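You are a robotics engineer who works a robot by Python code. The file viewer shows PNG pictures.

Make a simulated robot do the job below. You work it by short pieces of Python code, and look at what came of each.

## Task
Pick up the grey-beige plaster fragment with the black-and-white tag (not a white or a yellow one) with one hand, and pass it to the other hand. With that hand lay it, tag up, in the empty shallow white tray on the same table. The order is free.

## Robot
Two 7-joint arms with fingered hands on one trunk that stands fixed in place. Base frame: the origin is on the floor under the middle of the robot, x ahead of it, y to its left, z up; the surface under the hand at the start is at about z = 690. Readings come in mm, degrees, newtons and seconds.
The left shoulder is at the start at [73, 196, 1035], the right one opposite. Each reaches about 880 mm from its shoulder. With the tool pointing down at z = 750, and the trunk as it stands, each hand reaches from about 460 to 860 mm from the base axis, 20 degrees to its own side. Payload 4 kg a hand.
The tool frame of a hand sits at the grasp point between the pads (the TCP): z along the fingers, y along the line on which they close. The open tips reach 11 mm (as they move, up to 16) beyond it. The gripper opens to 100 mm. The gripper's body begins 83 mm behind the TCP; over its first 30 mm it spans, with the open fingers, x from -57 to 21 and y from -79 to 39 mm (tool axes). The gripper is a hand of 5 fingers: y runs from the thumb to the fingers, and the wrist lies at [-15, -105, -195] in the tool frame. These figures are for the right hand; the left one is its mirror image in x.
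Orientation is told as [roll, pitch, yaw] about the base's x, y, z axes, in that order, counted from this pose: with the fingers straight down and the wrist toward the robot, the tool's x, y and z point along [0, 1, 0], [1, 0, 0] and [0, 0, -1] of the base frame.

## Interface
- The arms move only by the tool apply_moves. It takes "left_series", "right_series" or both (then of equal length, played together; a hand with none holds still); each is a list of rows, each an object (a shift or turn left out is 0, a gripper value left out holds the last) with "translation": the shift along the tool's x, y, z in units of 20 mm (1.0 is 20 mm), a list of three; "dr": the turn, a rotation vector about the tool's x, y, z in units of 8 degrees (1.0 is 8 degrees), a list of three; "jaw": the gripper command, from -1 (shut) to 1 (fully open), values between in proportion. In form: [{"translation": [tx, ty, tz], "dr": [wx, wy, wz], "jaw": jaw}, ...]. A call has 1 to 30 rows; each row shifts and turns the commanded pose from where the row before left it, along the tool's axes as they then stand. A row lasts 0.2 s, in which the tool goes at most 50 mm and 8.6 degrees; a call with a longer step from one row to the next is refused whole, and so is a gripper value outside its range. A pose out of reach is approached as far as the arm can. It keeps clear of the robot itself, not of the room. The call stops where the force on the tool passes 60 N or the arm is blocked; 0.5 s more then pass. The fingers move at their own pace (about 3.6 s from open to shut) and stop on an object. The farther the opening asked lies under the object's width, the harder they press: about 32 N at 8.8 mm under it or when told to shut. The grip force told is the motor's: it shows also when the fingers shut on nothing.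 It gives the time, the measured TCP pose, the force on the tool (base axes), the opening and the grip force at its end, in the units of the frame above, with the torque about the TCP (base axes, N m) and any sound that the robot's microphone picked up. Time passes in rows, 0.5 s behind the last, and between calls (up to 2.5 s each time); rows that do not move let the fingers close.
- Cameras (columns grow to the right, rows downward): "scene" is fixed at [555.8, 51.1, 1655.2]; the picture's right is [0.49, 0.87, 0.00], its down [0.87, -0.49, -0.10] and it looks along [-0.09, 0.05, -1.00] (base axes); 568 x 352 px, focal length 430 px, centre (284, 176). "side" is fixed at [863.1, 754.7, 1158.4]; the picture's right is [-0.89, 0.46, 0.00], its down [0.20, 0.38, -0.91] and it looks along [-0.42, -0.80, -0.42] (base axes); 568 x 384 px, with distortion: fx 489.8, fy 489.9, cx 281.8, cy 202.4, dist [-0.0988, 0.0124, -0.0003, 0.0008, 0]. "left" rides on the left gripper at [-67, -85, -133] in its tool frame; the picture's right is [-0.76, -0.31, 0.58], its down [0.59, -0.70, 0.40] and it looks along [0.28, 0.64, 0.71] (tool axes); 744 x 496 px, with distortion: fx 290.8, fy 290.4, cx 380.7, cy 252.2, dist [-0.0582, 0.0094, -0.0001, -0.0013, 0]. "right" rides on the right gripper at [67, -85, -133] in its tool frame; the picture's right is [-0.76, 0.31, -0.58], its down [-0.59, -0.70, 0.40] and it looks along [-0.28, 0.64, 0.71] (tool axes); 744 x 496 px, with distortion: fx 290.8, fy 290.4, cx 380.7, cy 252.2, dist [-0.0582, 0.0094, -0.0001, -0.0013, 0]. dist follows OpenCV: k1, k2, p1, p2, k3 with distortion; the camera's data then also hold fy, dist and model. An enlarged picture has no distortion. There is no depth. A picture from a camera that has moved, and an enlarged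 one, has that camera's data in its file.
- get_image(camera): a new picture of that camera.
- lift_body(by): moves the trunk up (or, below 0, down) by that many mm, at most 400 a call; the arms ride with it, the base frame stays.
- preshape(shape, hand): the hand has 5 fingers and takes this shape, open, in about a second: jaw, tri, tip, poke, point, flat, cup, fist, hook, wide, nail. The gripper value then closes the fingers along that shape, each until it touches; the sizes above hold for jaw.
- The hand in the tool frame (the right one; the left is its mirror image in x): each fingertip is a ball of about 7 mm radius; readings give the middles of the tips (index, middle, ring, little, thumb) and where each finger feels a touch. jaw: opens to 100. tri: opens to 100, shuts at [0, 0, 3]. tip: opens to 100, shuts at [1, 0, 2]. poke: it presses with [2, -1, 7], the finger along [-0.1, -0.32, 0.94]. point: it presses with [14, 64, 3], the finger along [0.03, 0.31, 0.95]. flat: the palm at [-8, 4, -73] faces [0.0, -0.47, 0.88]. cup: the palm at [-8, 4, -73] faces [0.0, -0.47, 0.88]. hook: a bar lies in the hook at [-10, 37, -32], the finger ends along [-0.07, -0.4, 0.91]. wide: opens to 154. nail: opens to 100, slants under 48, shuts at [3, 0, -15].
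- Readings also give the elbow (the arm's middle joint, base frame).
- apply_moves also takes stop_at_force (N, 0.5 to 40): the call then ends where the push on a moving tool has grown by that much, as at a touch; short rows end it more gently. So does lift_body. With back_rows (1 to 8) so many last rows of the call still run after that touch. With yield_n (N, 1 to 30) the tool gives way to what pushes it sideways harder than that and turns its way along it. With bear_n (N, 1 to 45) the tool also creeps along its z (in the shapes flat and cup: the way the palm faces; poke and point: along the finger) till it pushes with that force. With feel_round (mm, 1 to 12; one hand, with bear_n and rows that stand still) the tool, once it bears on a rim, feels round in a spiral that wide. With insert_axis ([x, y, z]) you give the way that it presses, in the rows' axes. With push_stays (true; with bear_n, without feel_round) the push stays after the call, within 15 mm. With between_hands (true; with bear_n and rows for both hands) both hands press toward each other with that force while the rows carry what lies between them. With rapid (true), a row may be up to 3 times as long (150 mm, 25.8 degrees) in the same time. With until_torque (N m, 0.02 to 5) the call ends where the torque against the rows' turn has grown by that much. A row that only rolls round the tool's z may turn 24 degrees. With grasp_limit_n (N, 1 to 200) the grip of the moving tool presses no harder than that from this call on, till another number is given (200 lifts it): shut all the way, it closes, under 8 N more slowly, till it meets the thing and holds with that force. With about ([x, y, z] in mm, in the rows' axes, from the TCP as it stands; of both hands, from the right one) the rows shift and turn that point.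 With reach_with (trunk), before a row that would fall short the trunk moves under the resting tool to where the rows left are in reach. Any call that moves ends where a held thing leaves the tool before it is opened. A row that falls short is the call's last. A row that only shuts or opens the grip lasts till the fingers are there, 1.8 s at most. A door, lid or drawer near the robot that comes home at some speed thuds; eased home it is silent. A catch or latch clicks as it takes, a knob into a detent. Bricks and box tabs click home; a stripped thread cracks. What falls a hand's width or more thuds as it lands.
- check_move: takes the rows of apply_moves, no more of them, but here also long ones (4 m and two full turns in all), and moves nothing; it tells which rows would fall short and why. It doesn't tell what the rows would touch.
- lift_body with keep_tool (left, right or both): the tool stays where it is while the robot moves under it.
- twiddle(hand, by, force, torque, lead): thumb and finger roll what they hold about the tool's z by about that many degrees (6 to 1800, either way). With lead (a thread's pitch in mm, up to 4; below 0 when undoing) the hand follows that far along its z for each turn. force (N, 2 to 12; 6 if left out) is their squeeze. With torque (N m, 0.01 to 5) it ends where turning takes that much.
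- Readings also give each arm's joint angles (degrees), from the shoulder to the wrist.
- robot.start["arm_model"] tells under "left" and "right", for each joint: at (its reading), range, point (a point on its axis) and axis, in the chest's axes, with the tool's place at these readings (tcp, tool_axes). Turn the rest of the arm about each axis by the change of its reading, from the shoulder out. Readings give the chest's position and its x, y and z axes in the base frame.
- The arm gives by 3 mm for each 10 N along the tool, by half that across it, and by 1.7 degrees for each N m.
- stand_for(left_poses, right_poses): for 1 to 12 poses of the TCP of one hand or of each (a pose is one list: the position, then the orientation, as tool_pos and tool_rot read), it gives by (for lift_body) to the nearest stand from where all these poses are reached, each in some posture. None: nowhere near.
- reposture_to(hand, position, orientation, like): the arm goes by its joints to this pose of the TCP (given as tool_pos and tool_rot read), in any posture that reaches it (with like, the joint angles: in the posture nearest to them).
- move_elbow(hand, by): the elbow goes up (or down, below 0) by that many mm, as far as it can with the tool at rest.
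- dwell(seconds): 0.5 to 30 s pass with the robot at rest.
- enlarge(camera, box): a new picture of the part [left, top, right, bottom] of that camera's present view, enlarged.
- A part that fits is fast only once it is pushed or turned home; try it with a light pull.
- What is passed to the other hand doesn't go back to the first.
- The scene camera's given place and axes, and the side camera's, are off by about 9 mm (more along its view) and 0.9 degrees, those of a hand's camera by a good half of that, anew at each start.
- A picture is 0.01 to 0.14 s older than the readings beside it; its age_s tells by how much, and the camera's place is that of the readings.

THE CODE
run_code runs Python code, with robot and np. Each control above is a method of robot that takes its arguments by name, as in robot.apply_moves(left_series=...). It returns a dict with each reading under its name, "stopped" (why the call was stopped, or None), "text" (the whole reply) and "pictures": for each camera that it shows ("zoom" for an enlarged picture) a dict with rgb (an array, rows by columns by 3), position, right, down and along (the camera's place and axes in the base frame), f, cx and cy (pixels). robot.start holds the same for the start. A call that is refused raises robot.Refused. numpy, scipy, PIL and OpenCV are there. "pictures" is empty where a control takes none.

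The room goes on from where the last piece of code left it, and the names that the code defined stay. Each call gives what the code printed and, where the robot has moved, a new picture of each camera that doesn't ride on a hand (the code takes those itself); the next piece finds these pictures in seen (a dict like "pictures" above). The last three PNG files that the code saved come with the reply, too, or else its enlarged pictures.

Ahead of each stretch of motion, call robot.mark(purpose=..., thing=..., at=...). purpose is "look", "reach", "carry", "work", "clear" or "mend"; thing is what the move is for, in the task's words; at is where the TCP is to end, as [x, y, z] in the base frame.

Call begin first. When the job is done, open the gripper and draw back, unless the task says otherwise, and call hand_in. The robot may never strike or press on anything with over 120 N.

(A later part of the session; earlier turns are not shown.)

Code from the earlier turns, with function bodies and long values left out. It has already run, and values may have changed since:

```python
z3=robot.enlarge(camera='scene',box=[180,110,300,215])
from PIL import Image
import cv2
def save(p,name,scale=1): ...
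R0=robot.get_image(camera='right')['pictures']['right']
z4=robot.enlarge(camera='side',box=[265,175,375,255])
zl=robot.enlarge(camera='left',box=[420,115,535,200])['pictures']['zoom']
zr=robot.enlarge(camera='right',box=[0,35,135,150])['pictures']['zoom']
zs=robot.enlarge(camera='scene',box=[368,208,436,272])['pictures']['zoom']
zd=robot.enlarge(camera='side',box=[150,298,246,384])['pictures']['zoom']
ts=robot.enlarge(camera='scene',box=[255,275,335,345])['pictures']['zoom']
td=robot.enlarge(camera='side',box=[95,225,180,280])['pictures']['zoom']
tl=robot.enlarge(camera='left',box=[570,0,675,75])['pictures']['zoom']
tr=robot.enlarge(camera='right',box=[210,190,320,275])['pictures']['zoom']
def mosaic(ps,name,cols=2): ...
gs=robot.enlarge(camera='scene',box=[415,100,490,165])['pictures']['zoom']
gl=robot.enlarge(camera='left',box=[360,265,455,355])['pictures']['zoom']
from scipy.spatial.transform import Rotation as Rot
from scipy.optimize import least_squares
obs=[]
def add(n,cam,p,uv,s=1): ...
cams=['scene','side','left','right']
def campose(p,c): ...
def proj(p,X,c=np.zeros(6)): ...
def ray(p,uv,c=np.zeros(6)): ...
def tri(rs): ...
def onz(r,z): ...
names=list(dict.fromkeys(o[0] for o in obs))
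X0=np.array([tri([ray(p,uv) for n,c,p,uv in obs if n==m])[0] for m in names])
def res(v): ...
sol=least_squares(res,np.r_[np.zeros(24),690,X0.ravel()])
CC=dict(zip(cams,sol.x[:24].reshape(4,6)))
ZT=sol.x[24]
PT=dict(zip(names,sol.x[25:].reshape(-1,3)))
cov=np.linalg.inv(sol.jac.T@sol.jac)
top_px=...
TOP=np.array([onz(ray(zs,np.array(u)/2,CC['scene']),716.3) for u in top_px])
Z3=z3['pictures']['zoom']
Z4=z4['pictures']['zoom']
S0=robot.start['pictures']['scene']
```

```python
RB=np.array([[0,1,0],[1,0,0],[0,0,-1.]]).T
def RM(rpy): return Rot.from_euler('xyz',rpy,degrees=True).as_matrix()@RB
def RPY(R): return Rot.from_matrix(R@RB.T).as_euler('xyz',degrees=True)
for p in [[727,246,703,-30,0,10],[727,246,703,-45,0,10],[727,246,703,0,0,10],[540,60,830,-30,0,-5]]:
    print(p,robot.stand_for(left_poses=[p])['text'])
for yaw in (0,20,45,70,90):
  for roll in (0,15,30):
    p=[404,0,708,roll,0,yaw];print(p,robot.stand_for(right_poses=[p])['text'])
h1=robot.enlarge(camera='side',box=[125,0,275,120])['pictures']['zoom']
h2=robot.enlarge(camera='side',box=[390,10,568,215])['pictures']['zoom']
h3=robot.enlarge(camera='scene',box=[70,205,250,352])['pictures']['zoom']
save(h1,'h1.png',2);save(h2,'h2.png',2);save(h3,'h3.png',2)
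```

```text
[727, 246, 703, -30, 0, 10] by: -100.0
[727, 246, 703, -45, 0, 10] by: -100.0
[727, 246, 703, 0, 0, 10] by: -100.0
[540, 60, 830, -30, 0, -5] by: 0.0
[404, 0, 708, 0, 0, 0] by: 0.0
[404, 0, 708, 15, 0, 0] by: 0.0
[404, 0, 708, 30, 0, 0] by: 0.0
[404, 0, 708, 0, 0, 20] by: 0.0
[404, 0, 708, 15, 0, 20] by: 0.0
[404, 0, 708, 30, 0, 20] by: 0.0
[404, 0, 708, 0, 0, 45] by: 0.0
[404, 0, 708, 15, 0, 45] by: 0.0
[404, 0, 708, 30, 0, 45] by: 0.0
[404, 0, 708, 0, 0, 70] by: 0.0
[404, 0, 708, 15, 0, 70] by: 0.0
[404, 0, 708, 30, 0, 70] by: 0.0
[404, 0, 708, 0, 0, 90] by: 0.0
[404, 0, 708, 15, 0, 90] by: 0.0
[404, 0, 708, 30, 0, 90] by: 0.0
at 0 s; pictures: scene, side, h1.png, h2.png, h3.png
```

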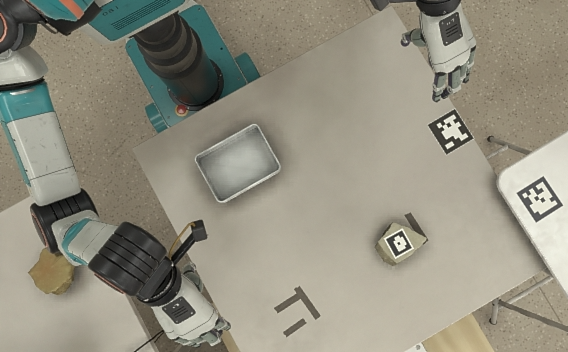

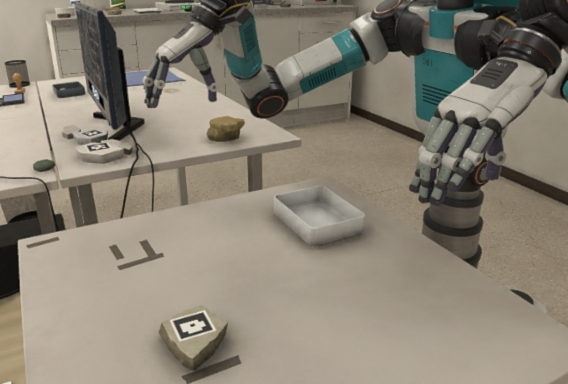

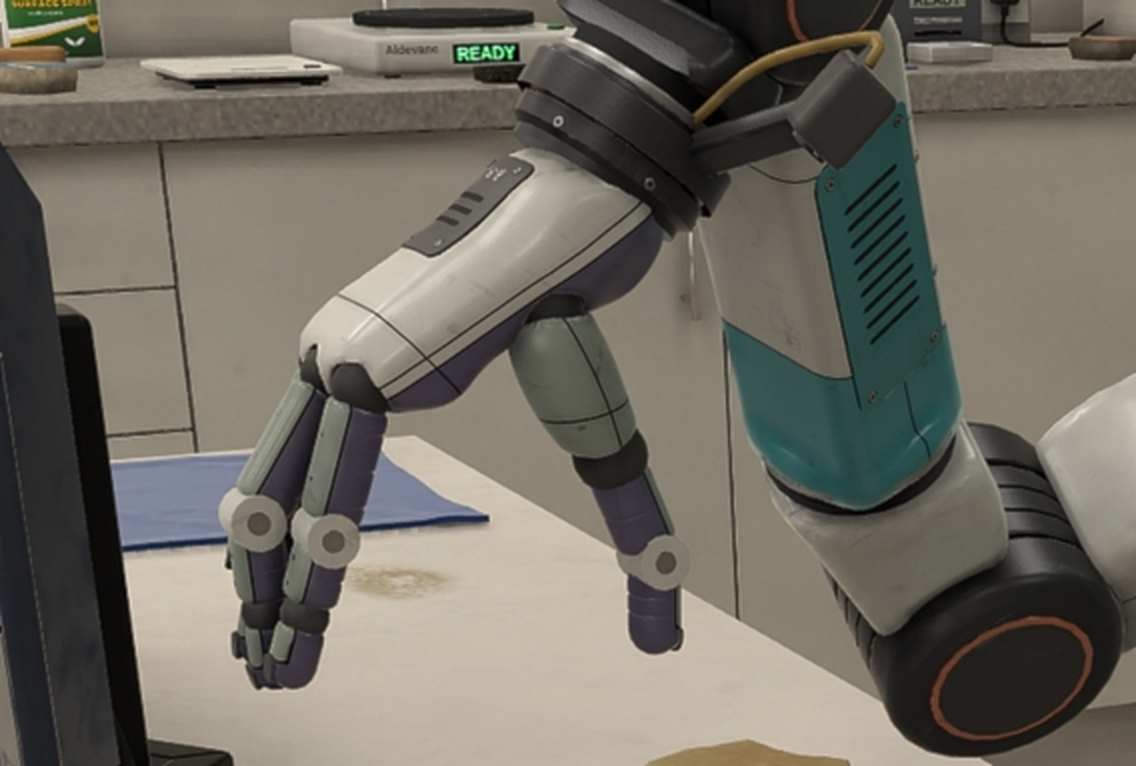

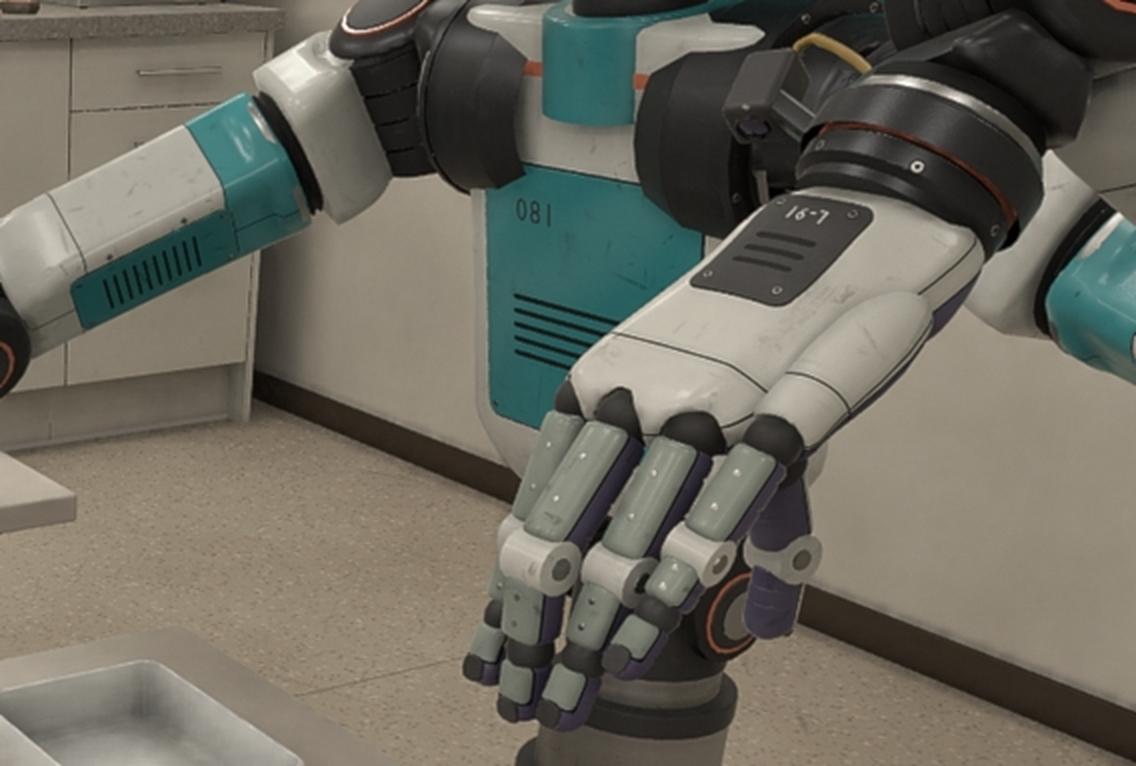

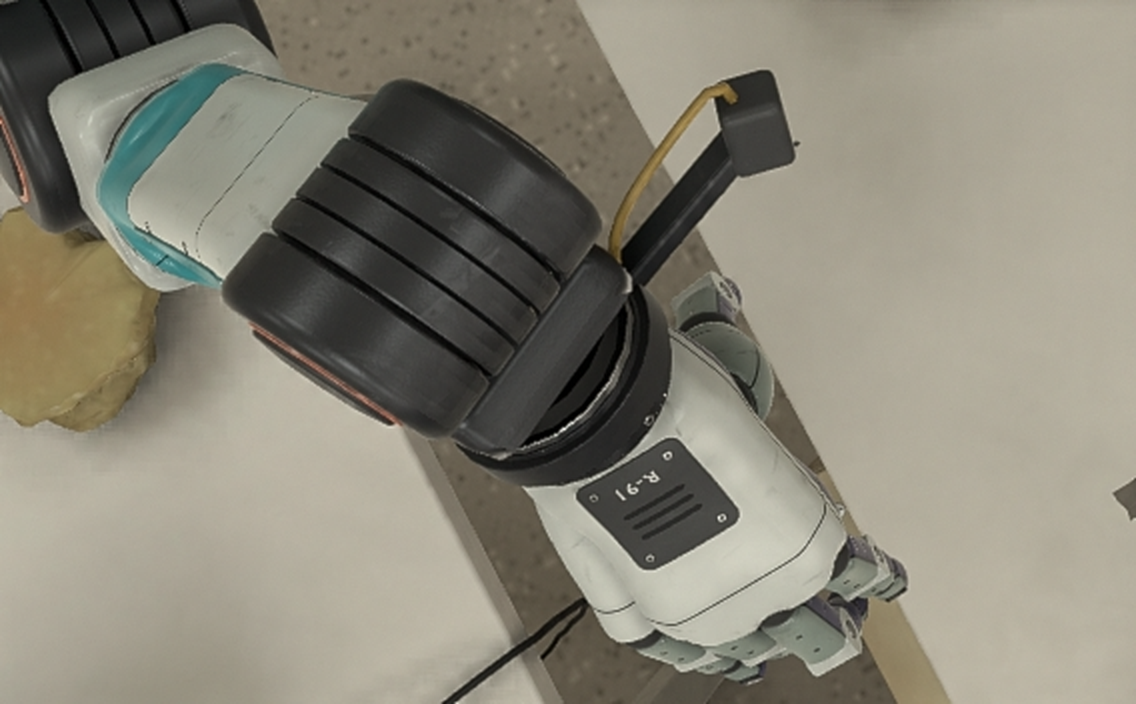

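```python
THING='grey-beige plaster fragment with the tag'
robot.mark(purpose='reach',thing=THING,at=[727,246,704])
r=robot.preshape(shape='tri',hand='left');print(r['text'])
h2=robot.enlarge(camera='side',box=[390,60,568,215])['pictures']['zoom']
h3=robot.enlarge(camera='scene',box=[385,0,500,110])['pictures']['zoom']
L1=robot.get_image(camera='left')['pictures']['left']
save(L1,'h1.png',1.5);save(h2,'h2.png',2);save(h3,'h3.png',2)
```

```text
time: 0.9
left_tool_pos: [449.2, 384.1, 931.7]
left_tool_rot: [0.0, -0.1, 0.0]
left_contact_force: [-0.2, -0.3, -0.5]
left_wrist_torque: [0.01, 0.01, -0.02]
left_width: 99.8
left_grasp_force: 0.0
left_shape: tri
left_fingertips: [[-8.5, 54.9, -0.4], [9.3, 57.5, 3.3], [23.4, -14.6, -34.9], [35.1, -13.8, -42.2], [0.0, -57.9, 3.3]]
left_joint angles: [20.6, 70.8, 20.9, 126.9, 72.1, -94.7, 28.3]
left_elbow: [122.3, 520.2, 938.4]
right_tool_pos: [609.5, -135.8, 927.9]
right_tool_rot: [0.0, 0.1, 0.0]
right_contact_force: [0.0, 0.0, -0.8]
right_wrist_torque: [-0.01, 0.02, -0.04]
right_width: 100.0
right_grasp_force: 0.2
right_shape: jaw
right_fingertips: [[5.8, 55.0, -0.5], [-10.7, 57.4, 4.6], [-27.4, 56.8, -0.4], [-43.1, 52.1, -20.5], [0.3, -57.9, 2.3]]
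right_joint angles: [67.9, 20.5, -26.9, 107.0, 29.8, -114.5, 33.8]
right_elbow: [361.2, -302.6, 881.2]
trunk travel left (down, up): [-235.0, 512.0]
chest position: [53.8, -1.3, 1037.8]
chest axes: [[0.9838, -0.0002, -0.1793], [0.0002, 1.0, -0.0001], [0.1793, 0.0001, 0.9838]]
at 1 s; pictures: scene, side, h1.png, h2.png, h3.png
```

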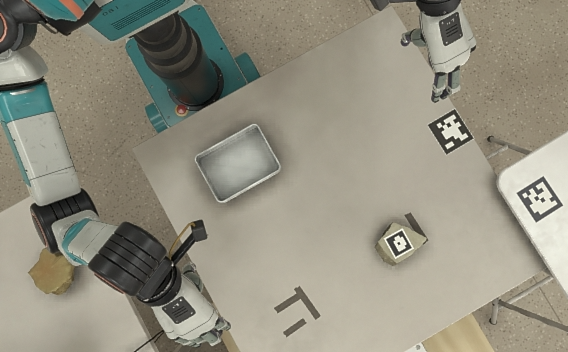

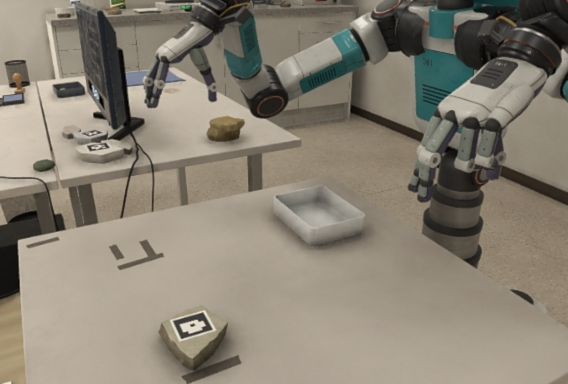

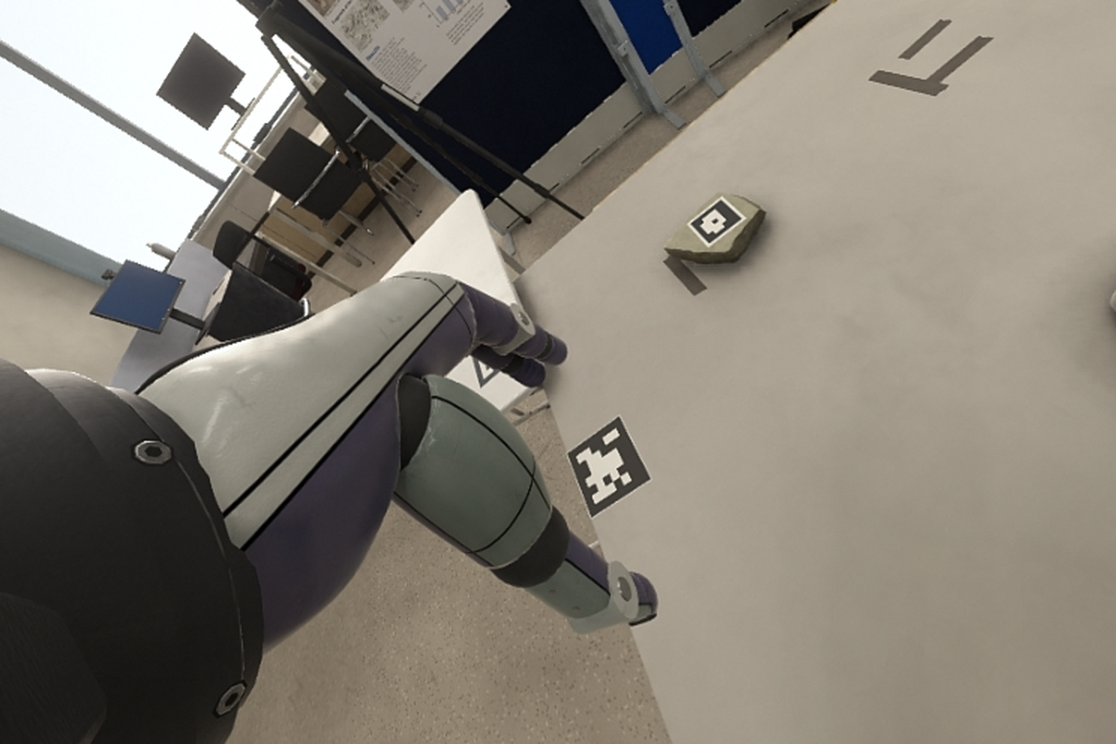

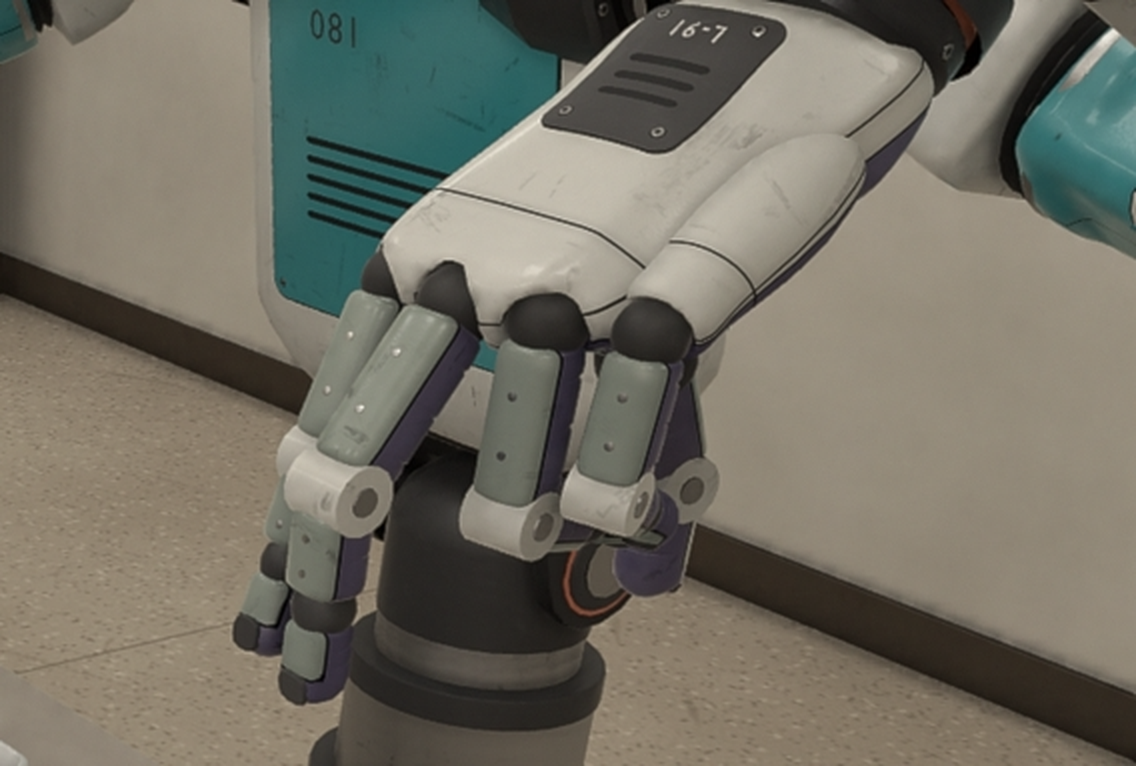

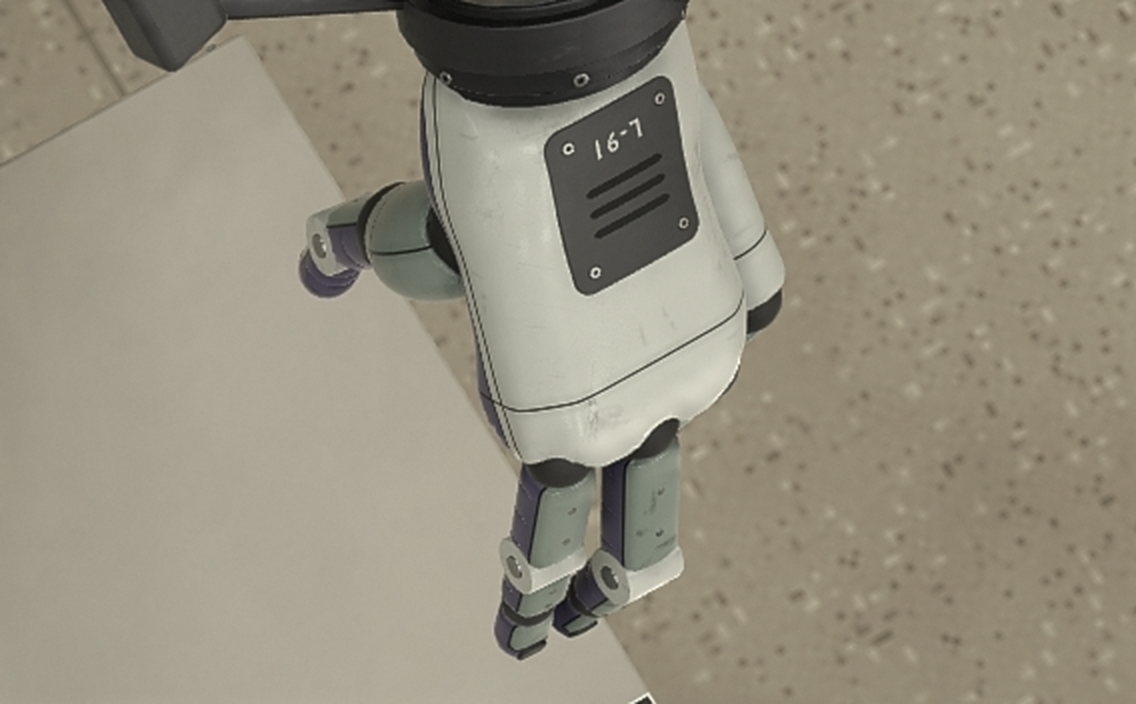

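```python
robot.mark(purpose='reach',thing=THING,at=[735,214,704])
r=robot.preshape(shape='tri',hand='right');print(r['right_fingertips'],r['left_fingertips'])
k1=robot.enlarge(camera='side',box=[135,35,235,115])['pictures']['zoom']
k2=robot.enlarge(camera='side',box=[400,100,520,210])['pictures']['zoom']
k3=robot.enlarge(camera='scene',box=[150,205,250,352])['pictures']['zoom']
save(k1,'h1.png',2);save(k2,'h2.png',2);save(k3,'h3.png',2)
```

```text
[[8.1, 55.1, 0.0], [-8.5, 56.7, 3.9], [-24.4, -15.6, -35.3], [-35.1, -13.9, -41.9], [0.3, -57.9, 2.3]] [[-8.5, 54.9, -0.4], [9.3, 57.5, 3.3], [23.3, -16.1, -40.6], [32.4, -14.7, -48.3], [0.0, -57.9, 3.3]]
at 2 s; pictures: scene, side, h1.png, h2.png, h3.png
```

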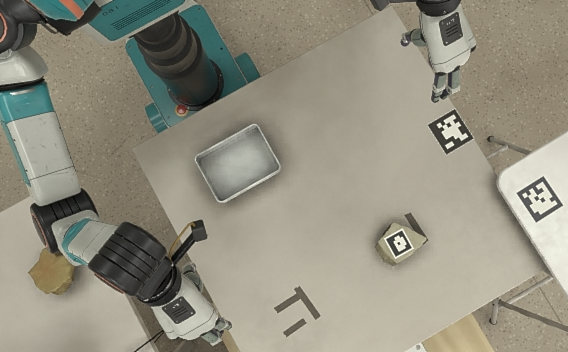

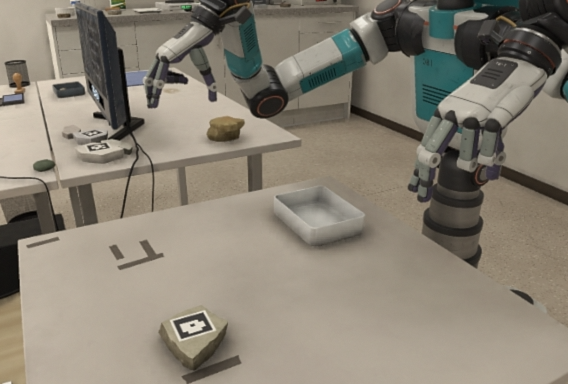

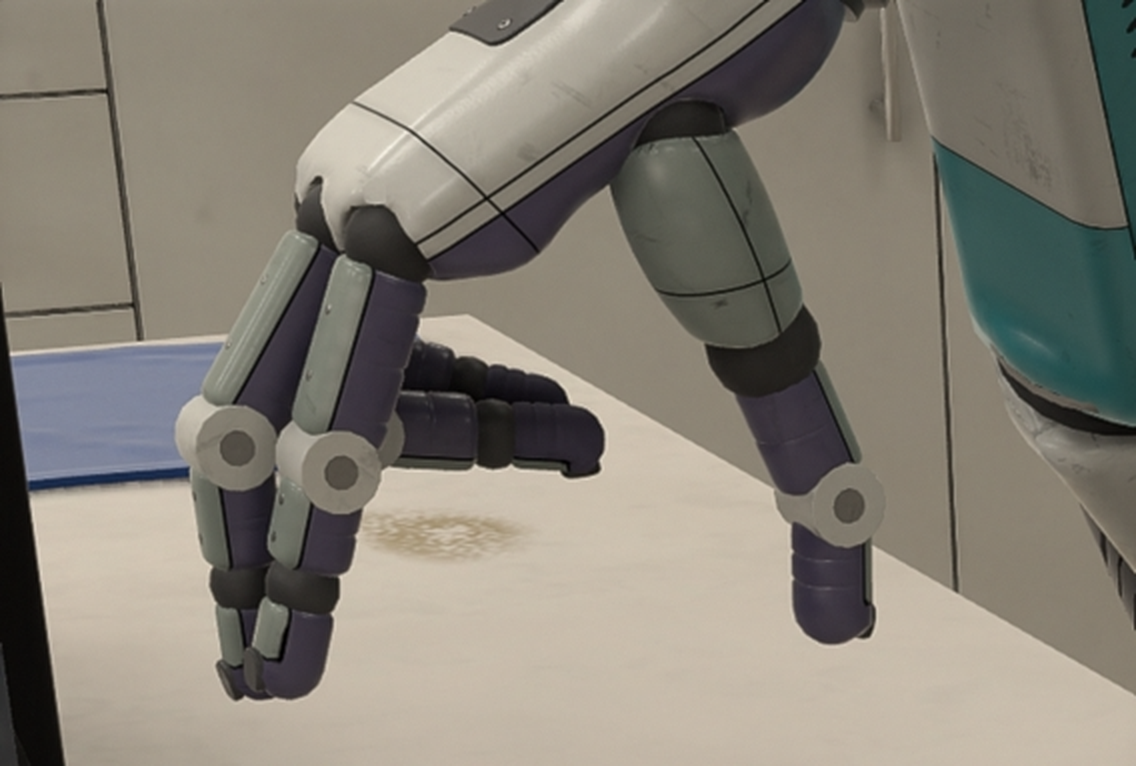

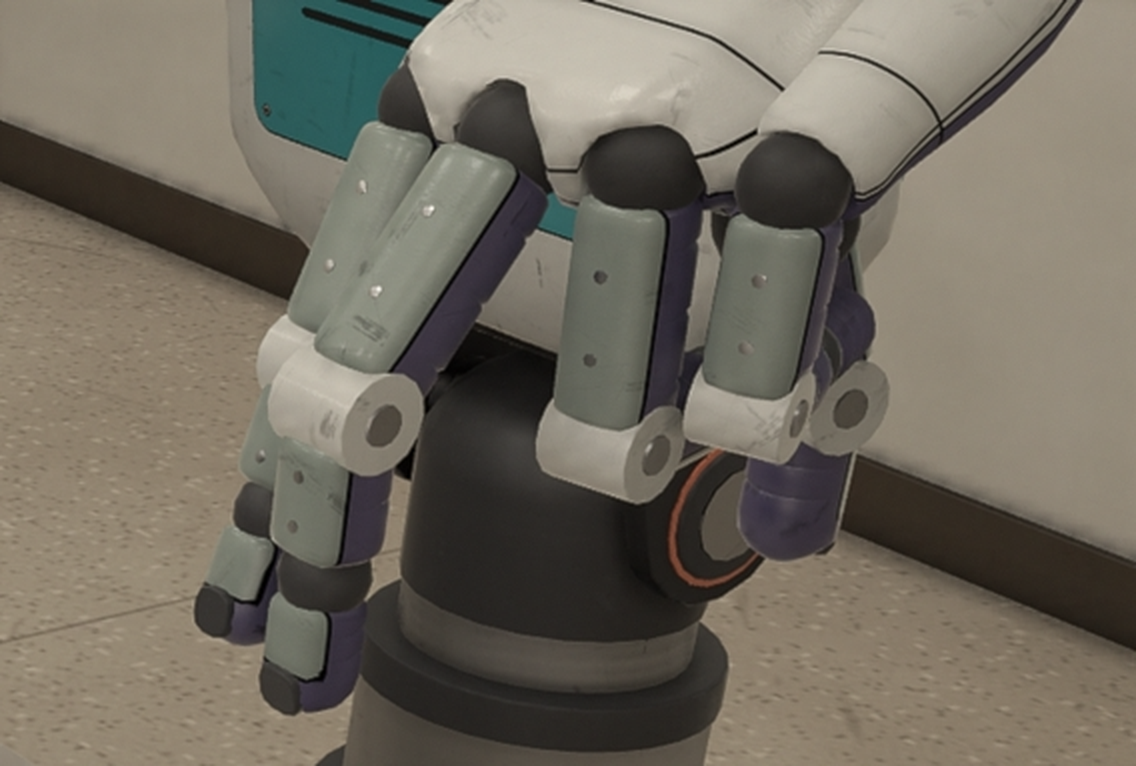

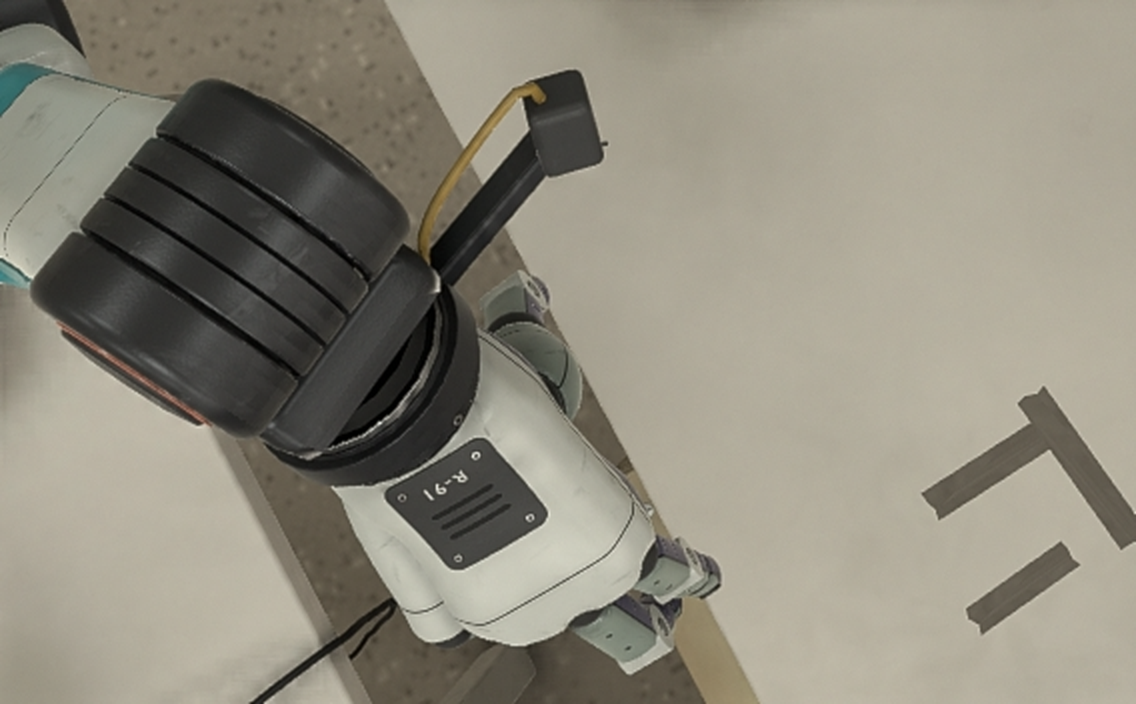

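```python
def pose(r,h): return np.array(r[h+'_tool_pos'],float),RM(r[h+'_tool_rot'])
def tips(r,h):
    p,R=pose(r,h);return p+np.array(r[h+'_fingertips'])@R.T
TR=tips(r,'right');TL=tips(r,'left');TR0=tips(robot.start,'right')
known=[('side',k1,TR[0],(290,665),2),('side',k1,TR[4],(830,606),2),('side',k2,TL[0],(240,603),2),('side',k2,TL[1],(315,668),2),('side',k2,TL[4],(788,513),2),
('scene',h3,TL[0],(520,634),2),('scene',h3,TL[1],(576,611),2),('scene',h3,TL[4],(326,270),2),('scene',k3,TR[0],(702,578),2),
('left',L1,TL[0],(553,352),1.5),('left',L1,TL[1],(532,374),1.5),('left',L1,TL[4],(632,597),1.5),('right',R0,TR0[0],(598,356),1.5),('right',R0,TR0[4],(518,603),1.5)]
for c,p,X,uv,s in known: print(c,uv,proj(p,X,CC[c])*s,proj(p,X)*s)
def res2(v):
    C=v[:24].reshape(4,6);r=list(res(v))
    for c,p,X,uv,s in known:
        d=np.linalg.norm(X-p['position'])
        r+=list((proj(p,X,C[cams.index(c)])-np.array(uv)/s)*d/p['f']/1.0)
    return np.array(r)
sol2=least_squares(res2,sol.x)
CC=dict(zip(cams,sol2.x[:24].reshape(4,6)));ZT=sol2.x[24];PT=dict(zip(names,sol2.x[25:].reshape(-1,3)))
print(sol2.cost,ZT);[print(k,np.round(v,2).tolist()) for k,v in CC.items()]
print(sol2.fun[-28:])
cov=np.linalg.inv(sol2.jac.T@sol2.jac);print('sd',np.sqrt(np.diag(cov))[24:28])
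for n in names[:8]: print(n,PT[n])
```

```text
side (290, 665) [305.3 646.4] [310.1 752.7]
side (830, 606) [845.1 585.7] [838.6 689.8]
side (240, 603) [267.  583.7] [206.  665.6]
side (315, 668) [329.4 648.8] [264.8 729.7]
side (788, 513) [799.3 502.7] [727.7 583.4]
scene (520, 634) [516.5 614.6] [510.9 631.2]
scene (576, 611) [572.6 595. ] [567.5 611.5]
scene (326, 270) [325.7 256.8] [317.7 269.3]
scene (702, 578) [692.7 569.1] [672.  598.7]
left (553, 352) [553.2 353.4] [547.5 350.9]
left (532, 374) [529.3 374.6] [523.5 372.8]
left (632, 597) [635.9 607.1] [632.5 610.3]
right (598, 356) [604.4 362.2] [598.3 362. ]
right (518, 603) [520.5 613.4] [508.7 621.3]
28.252914705436492 689.6031094647227
scene [-1.69, -5.02, -15.28, -0.53, -0.41, 0.18]
side [-3.59, 4.5, 18.88, -0.58, 0.15, 0.03]
left [-2.3, -0.44, -8.76, -0.16, -0.08, -0.37]
right [-0.35, 2.06, -8.8, -0.02, -0.33, 0.19]
[-0.4 -0.2 -0.1 -0.9  1.8 -0.2 -0.4 -0.1 -0.6  1.1 -0.1 -1.4 -0.1 -0.5  1.   0.8 -0.2 -0.7  0.5 -0.2 -0.7 -0.7  1.  -0.   1.1  1.  -0.5 -0.8]
sd [0.8 0.7 0.5 0.8]
A [703.5 256.  719.5]
B [753.5 254.9 719.6]
C [752.6 207.9 719.5]
D [702.6 209.  719.6]
P1 [747.7 290.8 718.5]
P2 [682.8 243.8 717.9]
P3 [702.6 194.3 718.6]
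P4 [763.5 206.9 718.4]
at 2 s; pictures: none, as the robot has not moved
```

```python
r_tri=r
MX=np.diag([-1,1,1.])
def tray_(p,uv,c,h):
    o,d=ray(p,np.array(uv)/2,CC[c]);P,R=pose(r_tri,h);o=R.T@(o-P);d=R.T@d
    return (MX@o,MX@d) if h=='left' else (o,d)
V={'k1':(k1,'side','right'),'k2':(k2,'side','left'),'h3':(h3,'scene','left'),'k3':(k3,'scene','right'),'h1':(h1,'side','right')}
J={'iPIP':dict(k1=(328,467),k2=(300,362),h3=(540,563),k3=(678,568)),'mPIP':dict(k1=(226,443),k2=(345,412),h3=(637,572),k3=(640,635)),
'rPIP':dict(k1=(352,432),k2=(610,445)),'lPIP':dict(k1=(385,360),k2=(750,410)),'iMCP':dict(k1=(388,245),k2=(425,105),h3=(560,450)),'mMCP':dict(k1=(342,215),k2=(505,135),h3=(642,430)),
'tIP':dict(k1=(833,500),k2=(810,395),h3=(340,240)),'tMCP':dict(k1=(763,345),h3=(395,228),k2=(785,230)),'iDIP':dict(k1=(303,590),k2=(275,515)),'mDIP':dict(k1=(243,585),k2=(325,580)),
'cam':dict(h1=(843,105),k3=(566,122))}
for n,d in J.items(): print(n,tri([tray_(V[k][0],uv,V[k][1],V[k][2]) for k,uv in d.items()]))
def onx(r,x,i=0): o,d=r;return o+d*(x-o[i])/d[i]
print('rMCP',[onx(tray_(k2,(643,180),'side','left'),x) for x in (-29,)],'lMCP',onx(tray_(k2,(794,185),'side','left'),-48),'tCMC',onx(tray_(k1,(678,150),'side','right'),5))
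# visual hull
sil={'zs':(zs,'scene',2,[(838,331),(830,358),(797,397),(760,432),(718,470),(690,495),(660,524),(590,562),(517,612),(474,641),(420,618),(368,588),(335,540),(300,495),(267,427),(275,408),(303,372),(335,330),(360,288),(405,218),(440,185),(468,160),(490,162),(560,192),(640,216),(675,245),(710,258),(770,295)]),
'zd':(zd,'side',2,[(607,62),(650,95),(680,125),(720,140),(750,167),(800,185),(832,207),(830,240),(818,285),(818,308),(790,360),(740,430),(695,510),(660,542),(600,590),(540,639),(490,630),(437,600),(425,572),(405,546),(385,540),(340,480),(295,425),(280,392),(250,355),(226,303),(240,275),(259,220),(290,200),(328,182),(410,135),(480,103),(550,78)]),
'zl':(zl,'left',1.5,[(560,126),(600,131),(660,143),(715,153),(760,178),(805,203),(815,218),(841,238),(832,275),(790,340),(750,405),(715,470),(655,530),(560,539),(470,545),(420,535),(340,517),(295,500),(265,478),(245,453),(262,420),(320,350),(365,310),(420,245),(450,215),(510,170)]),
'zr':(zr,'right',1.5,[(145,67),(195,78),(290,130),(400,185),(510,245),(600,310),(718,391),(760,450),(785,475),(792,492),(783,530),(779,590),(735,607),(680,638),(610,667),(560,655),(480,638),(400,603),(270,574),(170,535),(85,478),(70,455),(15,405),(-5,370),(5,315),(20,290),(22,240),(48,206),(72,195),(80,165),(110,115)])}
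g=np.stack(np.meshgrid(np.arange(670,785,1.),np.arange(175,300,1.),np.arange(690,719.1,1.),indexing='ij'),-1)
ok=np.ones(g.shape[:3],bool)
for k,(p,c,s,poly) in sil.items():
    m=np.zeros((1000,1400),np.uint8);cv2.fillPoly(m,[np.array(poly,np.int32)+50],1);m=cv2.dilate(m,np.ones((5,5)))
    uv=np.round(proj(p,g,CC[c])*s).astype(int)+50
    ok&=m[uv[...,1].clip(0,999),uv[...,0].clip(0,1399)]>0
VOX=g[ok];COM=VOX.mean(0);print('vol',len(VOX)/1000,'com',COM)
FO=np.array([COM[0],COM[1],689.6]);FR=Rot.from_euler('z',16,degrees=True).as_matrix() # fragment frame: v,u,up
VF=(VOX-FO)@FR
for z in (2,7,12,17,22,27):
    s=VF[abs(VF[:,2]-z)<.6]
    print(z,'u',s[:,1].min().round(),s[:,1].max().round(),[ (u,int(s[abs(s[:,1]-u)<1,0].min()),int(s[abs(s[:,1]-u)<1,0].max())) for u in range(-40,50,10) if (abs(s[:,1]-u)<1).any()])
```

```text
iPIP (array([ 12.3,  44.6, -37.8]), [0.5, 2.0, 1.1, 1.6])
mPIP (array([ -9.2,  57.9, -39. ]), [0.5, 0.2, 1.7, 2.1])
rPIP (array([-32.4,  27.7, -35.4]), [1.1, 1.1])
lPIP (array([-47. ,  16.4, -45. ]), [0.1, 0.1])
iMCP (array([ 11.4,  27.9, -77.5]), [0.7, 1.2, 1.6])
mMCP (array([ -8.5,  32.2, -79.2]), [1.0, 1.1, 0.4])
tIP (array([  2. , -59.6, -18.5]), [0.3, 0.5, 0.5])
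tMCP (array([  2.8, -47.2, -50. ]), [0.9, 0.9, 0.8])
iDIP (array([  9.6,  51. , -14.3]), [0.0, 0.0])
mDIP (array([ -9.9,  58.1, -11.9]), [0.0, 0.0])
cam (array([  71.8,  -97.1, -151.6]), [0.7, 0.7])
rMCP [array([-29. ,  26.2, -76. ])] lMCP [-48.   17.9 -79.2] tCMC [  5.  -31.4 -89.3]
vol 180.54 com [730.1 233.9 704.5]
2 u -51.0 44.0 [(-40, -30, 26), (-30, -32, 29), (-20, -33, 30), (-10, -35, 32), (0, -37, 33), (10, -39, 33), (20, -37, 33), (30, -18, 35), (40, 1, 32)]
7 u -51.0 47.0 [(-40, -32, 28), (-30, -33, 30), (-20, -34, 31), (-10, -37, 34), (0, -38, 35), (10, -40, 36), (20, -39, 36), (30, -26, 37), (40, -6, 36)]
12 u -49.0 48.0 [(-40, -33, 28), (-30, -34, 29), (-20, -35, 32), (-10, -37, 35), (0, -39, 37), (10, -41, 38), (20, -40, 38), (30, -30, 38), (40, -10, 40)]
17 u -46.0 50.0 [(-40, -30, 25), (-30, -35, 29), (-20, -36, 30), (-10, -39, 33), (0, -40, 36), (10, -42, 37), (20, -41, 37), (30, -33, 38), (40, -12, 38)]
22 u -43.0 50.0 [(-40, -26, 24), (-30, -36, 27), (-20, -37, 29), (-10, -40, 32), (0, -41, 35), (10, -42, 36), (20, -42, 37), (30, -33, 37), (40, -10, 37)]
27 u -39.0 50.0 [(-30, -37, 26), (-20, -38, 28), (-10, -38, 31), (0, -39, 34), (10, -41, 34), (20, -43, 35), (30, -32, 36), (40, -9, 36)]
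at 2 s; pictures: none, as the robot has not moved
```

```python
from scipy.spatial import cKDTree
from scipy.spatial.distance import cdist
def hand_caps(w):
    s=(100-w)/100.
    it=np.array([8.3,55-50*s,0+2*s+8*s*(1-s)]);mt=np.array([-9,57-50*s,4.]);tt=np.array([0,-58+50*s,3.])
    iP=np.array([12.5,45-22*s,-38]);mP=np.array([-9,58-22*s,-39+2*s]);tI=np.array([2,-59.6+38*s,-18.5]);tM=np.array([3,-47+20*s,-50])
    C=[('index',it,iP,7.5,9.5),('index',iP,(11.5,28,-78),9.5,11),('middle',mt,mP,7.5,9.5),('middle',mP,(-8.5,32,-79),9.5,11),
       ('thumb',tt,tI,8,9.5),('thumb',tI,tM,9.5,11),('thumb',tM,(5,-31,-89),12,16),
       ('ring',(-29,26,-76),(-32.4,27.7,-35.4),10,9),('ring',(-32.4,27.7,-35.4),(-26,0,-38),8.5,7.5),('ring',(-26,0,-38),(-23.3,-16,-40.6),7.5,7.5),
       ('little',(-48,18,-79),(-47,16.4,-45),10,9),('little',(-47,16.4,-45),(-32.4,-14.7,-48.3),8.5,7),
       ('palm',(10,24,-82),(3,-48,-120),13,16),('palm',(-15,26,-84),(-15,-48,-120),15,18),('palm',(-46,16,-82),(-34,-48,-120),12,16),
       ('wrist',(-15,-62,-140),(-15,-75,-158),42,42),('wrist',(-15,-105,-195),(-15,-106,-196),66,66),
       ('cam',(68,-88,-138),(74,-100,-155),19,19),('cam',(20,-70,-140),(68,-90,-142),9,9)]
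    return C
def hand_sph(h,w):
    P=[];Rr=[];N=[]
    for n,a,b,r1,r2 in hand_caps(w):
        a=np.array(a,float);b=np.array(b,float);k=max(2,int(np.linalg.norm(b-a)/3.5))
        for t in np.linspace(0,1,k): P.append(a+t*(b-a));Rr.append(r1+t*(r2-r1));N.append(n)
    P=np.array(P)
    return (P@MX if h=='left' else P),np.array(Rr),np.array(N)
def place(h,w,p,R):
    P,Rr,N=hand_sph(h,w);return p+P@R.T,Rr,N
def gap(A,B):
    D=cdist(A[0],B[0])-A[1][:,None]-B[1][None];out={}
    for n in ('index','thumb','cam','palm','wrist'): out[n]=round(float(min(D[A[2]==n].min(),D[:,B[2]==n].min())),1)
    return out
KD=cKDTree(VF)
def fragclear(A):
    d=KD.query(A[0])[0]-A[1];return {n:round(float(d[A[2]==n].min()),1) for n in ('ring','little')}
def show(h,u,z,roll,yaw,w,pitch=0,v=-2):
    R=RM([roll,pitch,yaw]);p=np.array([v,u,z]);A=place(h,w,p,R)
    t={n:A[0][A[2]==n][0].round(0).tolist() for n in ('index','middle','thumb')}
    print(' ',h,(u,z,roll,yaw),t,'table',round((A[0][:,2]-A[1]).min(),1),'curl low',round((A[0][:,2]-A[1])[(A[2]=='ring')|(A[2]=='little')].min(),1),fragclear(A));return A
for L_,R_ in [((11,18,-10,-3),(-22,17,35,6)),((11,18,-15,-3),(-22,17,35,6)),((11,18,-15,-3),(-22,17,40,6)),((11,18,-20,-5),(-22,17,30,8)),((14,17,-40,-5),(-19,18,12,5)),((14,17,-35,-5),(-19,18,15,5)),((14,18,-30,-5),(-19,18,20,5)),((14,18,-25,-5),(-19,18,25,5))]:
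    A=show('left',*L_,78);B=show('right',*R_,66);print(gap(A,B))
```

```text
left (11, 18, -10, -3) {'index': [41.0, 0.0, 18.0], 'middle': [44.0, 17.0, 12.0], 'thumb': [-49.0, 13.0, 15.0]} table 5.0 curl low 38.2 {'ring': 8.8, 'little': 21.5}
  right (-22, 17, 35, 6) {'index': [35.0, -10.0, 20.0], 'middle': [38.0, -23.0, 9.0], 'thumb': [-43.0, -25.0, 15.0]} table 1.1 curl low 17.9 {'ring': 15.7, 'little': 29.5}
{'index': -3.0, 'thumb': 22.0, 'cam': -10.3, 'palm': 40.5, 'wrist': 41.6}
  left (11, 18, -15, -3) {'index': [41.0, 0.0, 18.0], 'middle': [44.0, 16.0, 12.0], 'thumb': [-49.0, 13.0, 15.0]} table 4.3 curl low 34.8 {'ring': 5.5, 'little': 19.7}
  right (-22, 17, 35, 6) {'index': [35.0, -10.0, 20.0], 'middle': [38.0, -23.0, 9.0], 'thumb': [-43.0, -25.0, 15.0]} table 1.1 curl low 17.9 {'ring': 15.7, 'little': 29.5}
{'index': -2.9, 'thumb': 21.7, 'cam': 2.4, 'palm': 45.9, 'wrist': 55.9}
  left (11, 18, -15, -3) {'index': [41.0, 0.0, 18.0], 'middle': [44.0, 16.0, 12.0], 'thumb': [-49.0, 13.0, 15.0]} table 4.3 curl low 34.8 {'ring': 5.5, 'little': 19.7}
  right (-22, 17, 40, 6) {'index': [35.0, -10.0, 20.0], 'middle': [38.0, -22.0, 8.0], 'thumb': [-43.0, -24.0, 15.0]} table 0.7 curl low 12.3 {'ring': 14.4, 'little': 27.8}
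{'index': -2.6, 'thumb': 21.5, 'cam': 15.7, 'palm': 49.7, 'wrist': 69.3}
  left (11, 18, -20, -5) {'index': [41.0, -1.0, 19.0], 'middle': [44.0, 14.0, 11.0], 'thumb': [-49.0, 14.0, 15.0]} table 3.7 curl low 31.2 {'ring': 2.0, 'little': 17.4}
  right (-22, 17, 30, 8) {'index': [34.0, -8.0, 19.0], 'middle': [38.0, -22.0, 9.0], 'thumb': [-43.0, -26.0, 14.0]} table 1.5 curl low 22.5 {'ring': 16.3, 'little': 30.9}
{'index': -5.2, 'thumb': 24.8, 'cam': 8.4, 'palm': 45.0, 'wrist': 62.6}
  left (14, 17, -40, -5) {'index': [41.0, 3.0, 21.0], 'middle': [44.0, 14.0, 8.0], 'thumb': [-49.0, 16.0, 15.0]} table 0.7 curl low 12.3 {'ring': -0.4, 'little': 19.4}
  right (-19, 18, 12, 5) {'index': [35.0, -7.0, 17.0], 'middle': [39.0, -23.0, 12.0], 'thumb': [-43.0, -22.0, 15.0]} table 4.7 curl low 36.9 {'ring': 17.5, 'little': 31.6}
{'index': -3.3, 'thumb': 22.6, 'cam': 9.6, 'palm': 46.8, 'wrist': 62.4}
  left (14, 17, -35, -5) {'index': [41.0, 2.0, 20.0], 'middle': [44.0, 15.0, 9.0], 'thumb': [-49.0, 16.0, 15.0]} table 1.1 curl low 17.9 {'ring': -0.6, 'little': 19.4}
  right (-19, 18, 15, 5) {'index': [35.0, -7.0, 18.0], 'middle': [39.0, -23.0, 12.0], 'thumb': [-43.0, -22.0, 15.0]} table 4.3 curl low 34.8 {'ring': 17.3, 'little': 31.1}
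{'index': -3.5, 'thumb': 22.7, 'cam': 4.1, 'palm': 45.8, 'wrist': 57.5}
  left (14, 18, -30, -5) {'index': [41.0, 2.0, 21.0], 'middle': [44.0, 16.0, 10.0], 'thumb': [-49.0, 17.0, 15.0]} table 2.5 curl low 23.5 {'ring': -0.6, 'little': 19.3}
  right (-19, 18, 20, 5) {'index': [35.0, -7.0, 19.0], 'middle': [38.0, -23.0, 11.0], 'thumb': [-43.0, -22.0, 15.0]} table 3.7 curl low 31.2 {'ring': 16.8, 'little': 30.4}
{'index': -3.8, 'thumb': 22.6, 'cam': 3.8, 'palm': 46.3, 'wrist': 57.9}
  left (14, 18, -25, -5) {'index': [41.0, 2.0, 20.0], 'middle': [44.0, 16.0, 11.0], 'thumb': [-49.0, 17.0, 15.0]} table 3.1 curl low 27.4 {'ring': 0.8, 'little': 19.3}
  right (-19, 18, 25, 5) {'index': [35.0, -7.0, 19.0], 'middle': [38.0, -22.0, 11.0], 'thumb': [-43.0, -21.0, 15.0]} table 3.1 curl low 27.4 {'ring': 16.2, 'little': 29.7}
{'index': -4.1, 'thumb': 22.6, 'cam': 3.7, 'palm': 47.0, 'wrist': 58.4}
at 2 s; pictures: none, as the robot has not moved
```

```python
for L_,R_ in [((17,18.5,-45,4),(-21,17,15,2)),((17,18.5,-45,5),(-21,17,15,3)),((17,18.5,-42,4),(-21,17,15,3)),((18,18.5,-40,3),(-21,17,18,3)),((18,18.5,-45,3),(-21,17,12,3)),((18,18.5,-45,3),(-21,17,15,3))]:
    A=show('left',*L_,78);B=show('right',*R_,66);print(gap(A,B))
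# tray
tc=[]
for a,b in [((136,155),(590,106)),((340,49),(995,380)),((418,197),(503,510)),((215,307),(133,205))]:
    tc.append(tri([ray(Z3,a,CC['scene']),ray(Z4,np.array(b)/2,CC['side'])])[0])
print(np.array(tc))
T5=robot.enlarge(camera='scene',box=[190,120,286,206])['pictures']['zoom'];save(T5,'t5.png',2.5)
```

```text
left (17, 18.5, -45, 4) {'index': [42.0, 13.0, 23.0], 'middle': [44.0, 24.0, 9.0], 'thumb': [-49.0, 12.0, 16.0]} table 1.8 curl low 8.1 {'ring': 8.6, 'little': 27.1}
  right (-21, 17, 15, 2) {'index': [36.0, -11.0, 17.0], 'middle': [38.0, -27.0, 11.0], 'thumb': [-43.0, -22.0, 14.0]} table 3.3 curl low 33.8 {'ring': 18.6, 'little': 31.6}
{'index': 10.4, 'thumb': 17.8, 'cam': 16.5, 'palm': 61.3, 'wrist': 69.8}
  left (17, 18.5, -45, 5) {'index': [42.0, 14.0, 23.0], 'middle': [44.0, 25.0, 9.0], 'thumb': [-49.0, 11.0, 16.0]} table 1.8 curl low 8.1 {'ring': 9.3, 'little': 27.5}
  right (-21, 17, 15, 3) {'index': [35.0, -10.0, 17.0], 'middle': [38.0, -27.0, 11.0], 'thumb': [-43.0, -22.0, 14.0]} table 3.3 curl low 33.8 {'ring': 18.6, 'little': 31.7}
{'index': 10.6, 'thumb': 17.7, 'cam': 16.5, 'palm': 61.4, 'wrist': 69.9}
  left (17, 18.5, -42, 4) {'index': [42.0, 13.0, 23.0], 'middle': [44.0, 24.0, 10.0], 'thumb': [-49.0, 12.0, 16.0]} table 2.0 curl low 11.5 {'ring': 8.7, 'little': 27.5}
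  right (-21, 17, 15, 3) {'index': [35.0, -10.0, 17.0], 'middle': [38.0, -27.0, 11.0], 'thumb': [-43.0, -22.0, 14.0]} table 3.3 curl low 33.8 {'ring': 18.6, 'little': 31.7}
{'index': 9.6, 'thumb': 18.6, 'cam': 10.3, 'palm': 58.9, 'wrist': 63.5}
  left (18, 18.5, -40, 3) {'index': [42.0, 13.0, 22.0], 'middle': [44.0, 25.0, 10.0], 'thumb': [-49.0, 14.0, 16.0]} table 2.2 curl low 13.8 {'ring': 9.1, 'little': 28.2}
  right (-21, 17, 18, 3) {'index': [35.0, -10.0, 17.0], 'middle': [38.0, -26.0, 10.0], 'thumb': [-43.0, -22.0, 14.0]} table 2.9 curl low 31.7 {'ring': 18.2, 'little': 31.3}
{'index': 9.7, 'thumb': 20.4, 'cam': 15.6, 'palm': 61.0, 'wrist': 69.2}
  left (18, 18.5, -45, 3) {'index': [42.0, 13.0, 23.0], 'middle': [44.0, 24.0, 9.0], 'thumb': [-49.0, 13.0, 16.0]} table 1.8 curl low 8.1 {'ring': 9.0, 'little': 27.6}
  right (-21, 17, 12, 3) {'index': [35.0, -10.0, 16.0], 'middle': [38.0, -27.0, 11.0], 'thumb': [-43.0, -23.0, 14.0]} table 3.7 curl low 35.9 {'ring': 18.7, 'little': 32.1}
{'index': 9.9, 'thumb': 20.5, 'cam': 12.7, 'palm': 58.1, 'wrist': 65.5}
  left (18, 18.5, -45, 3) {'index': [42.0, 13.0, 23.0], 'middle': [44.0, 24.0, 9.0], 'thumb': [-49.0, 13.0, 16.0]} table 1.8 curl low 8.1 {'ring': 9.0, 'little': 27.6}
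  right (-21, 17, 15, 3) {'index': [35.0, -10.0, 17.0], 'middle': [38.0, -27.0, 11.0], 'thumb': [-43.0, -22.0, 14.0]} table 3.3 curl low 33.8 {'ring': 18.6, 'little': 31.7}
{'index': 10.0, 'thumb': 20.3, 'cam': 20.6, 'palm': 61.2, 'wrist': 74.0}
[[342.4 -61.8 728.7]
 [346.   90.6 730.3]
 [456.5  87.3 727.6]
 [455.2 -64.6 727.4]]
at 2 s; pictures: t5.png
```

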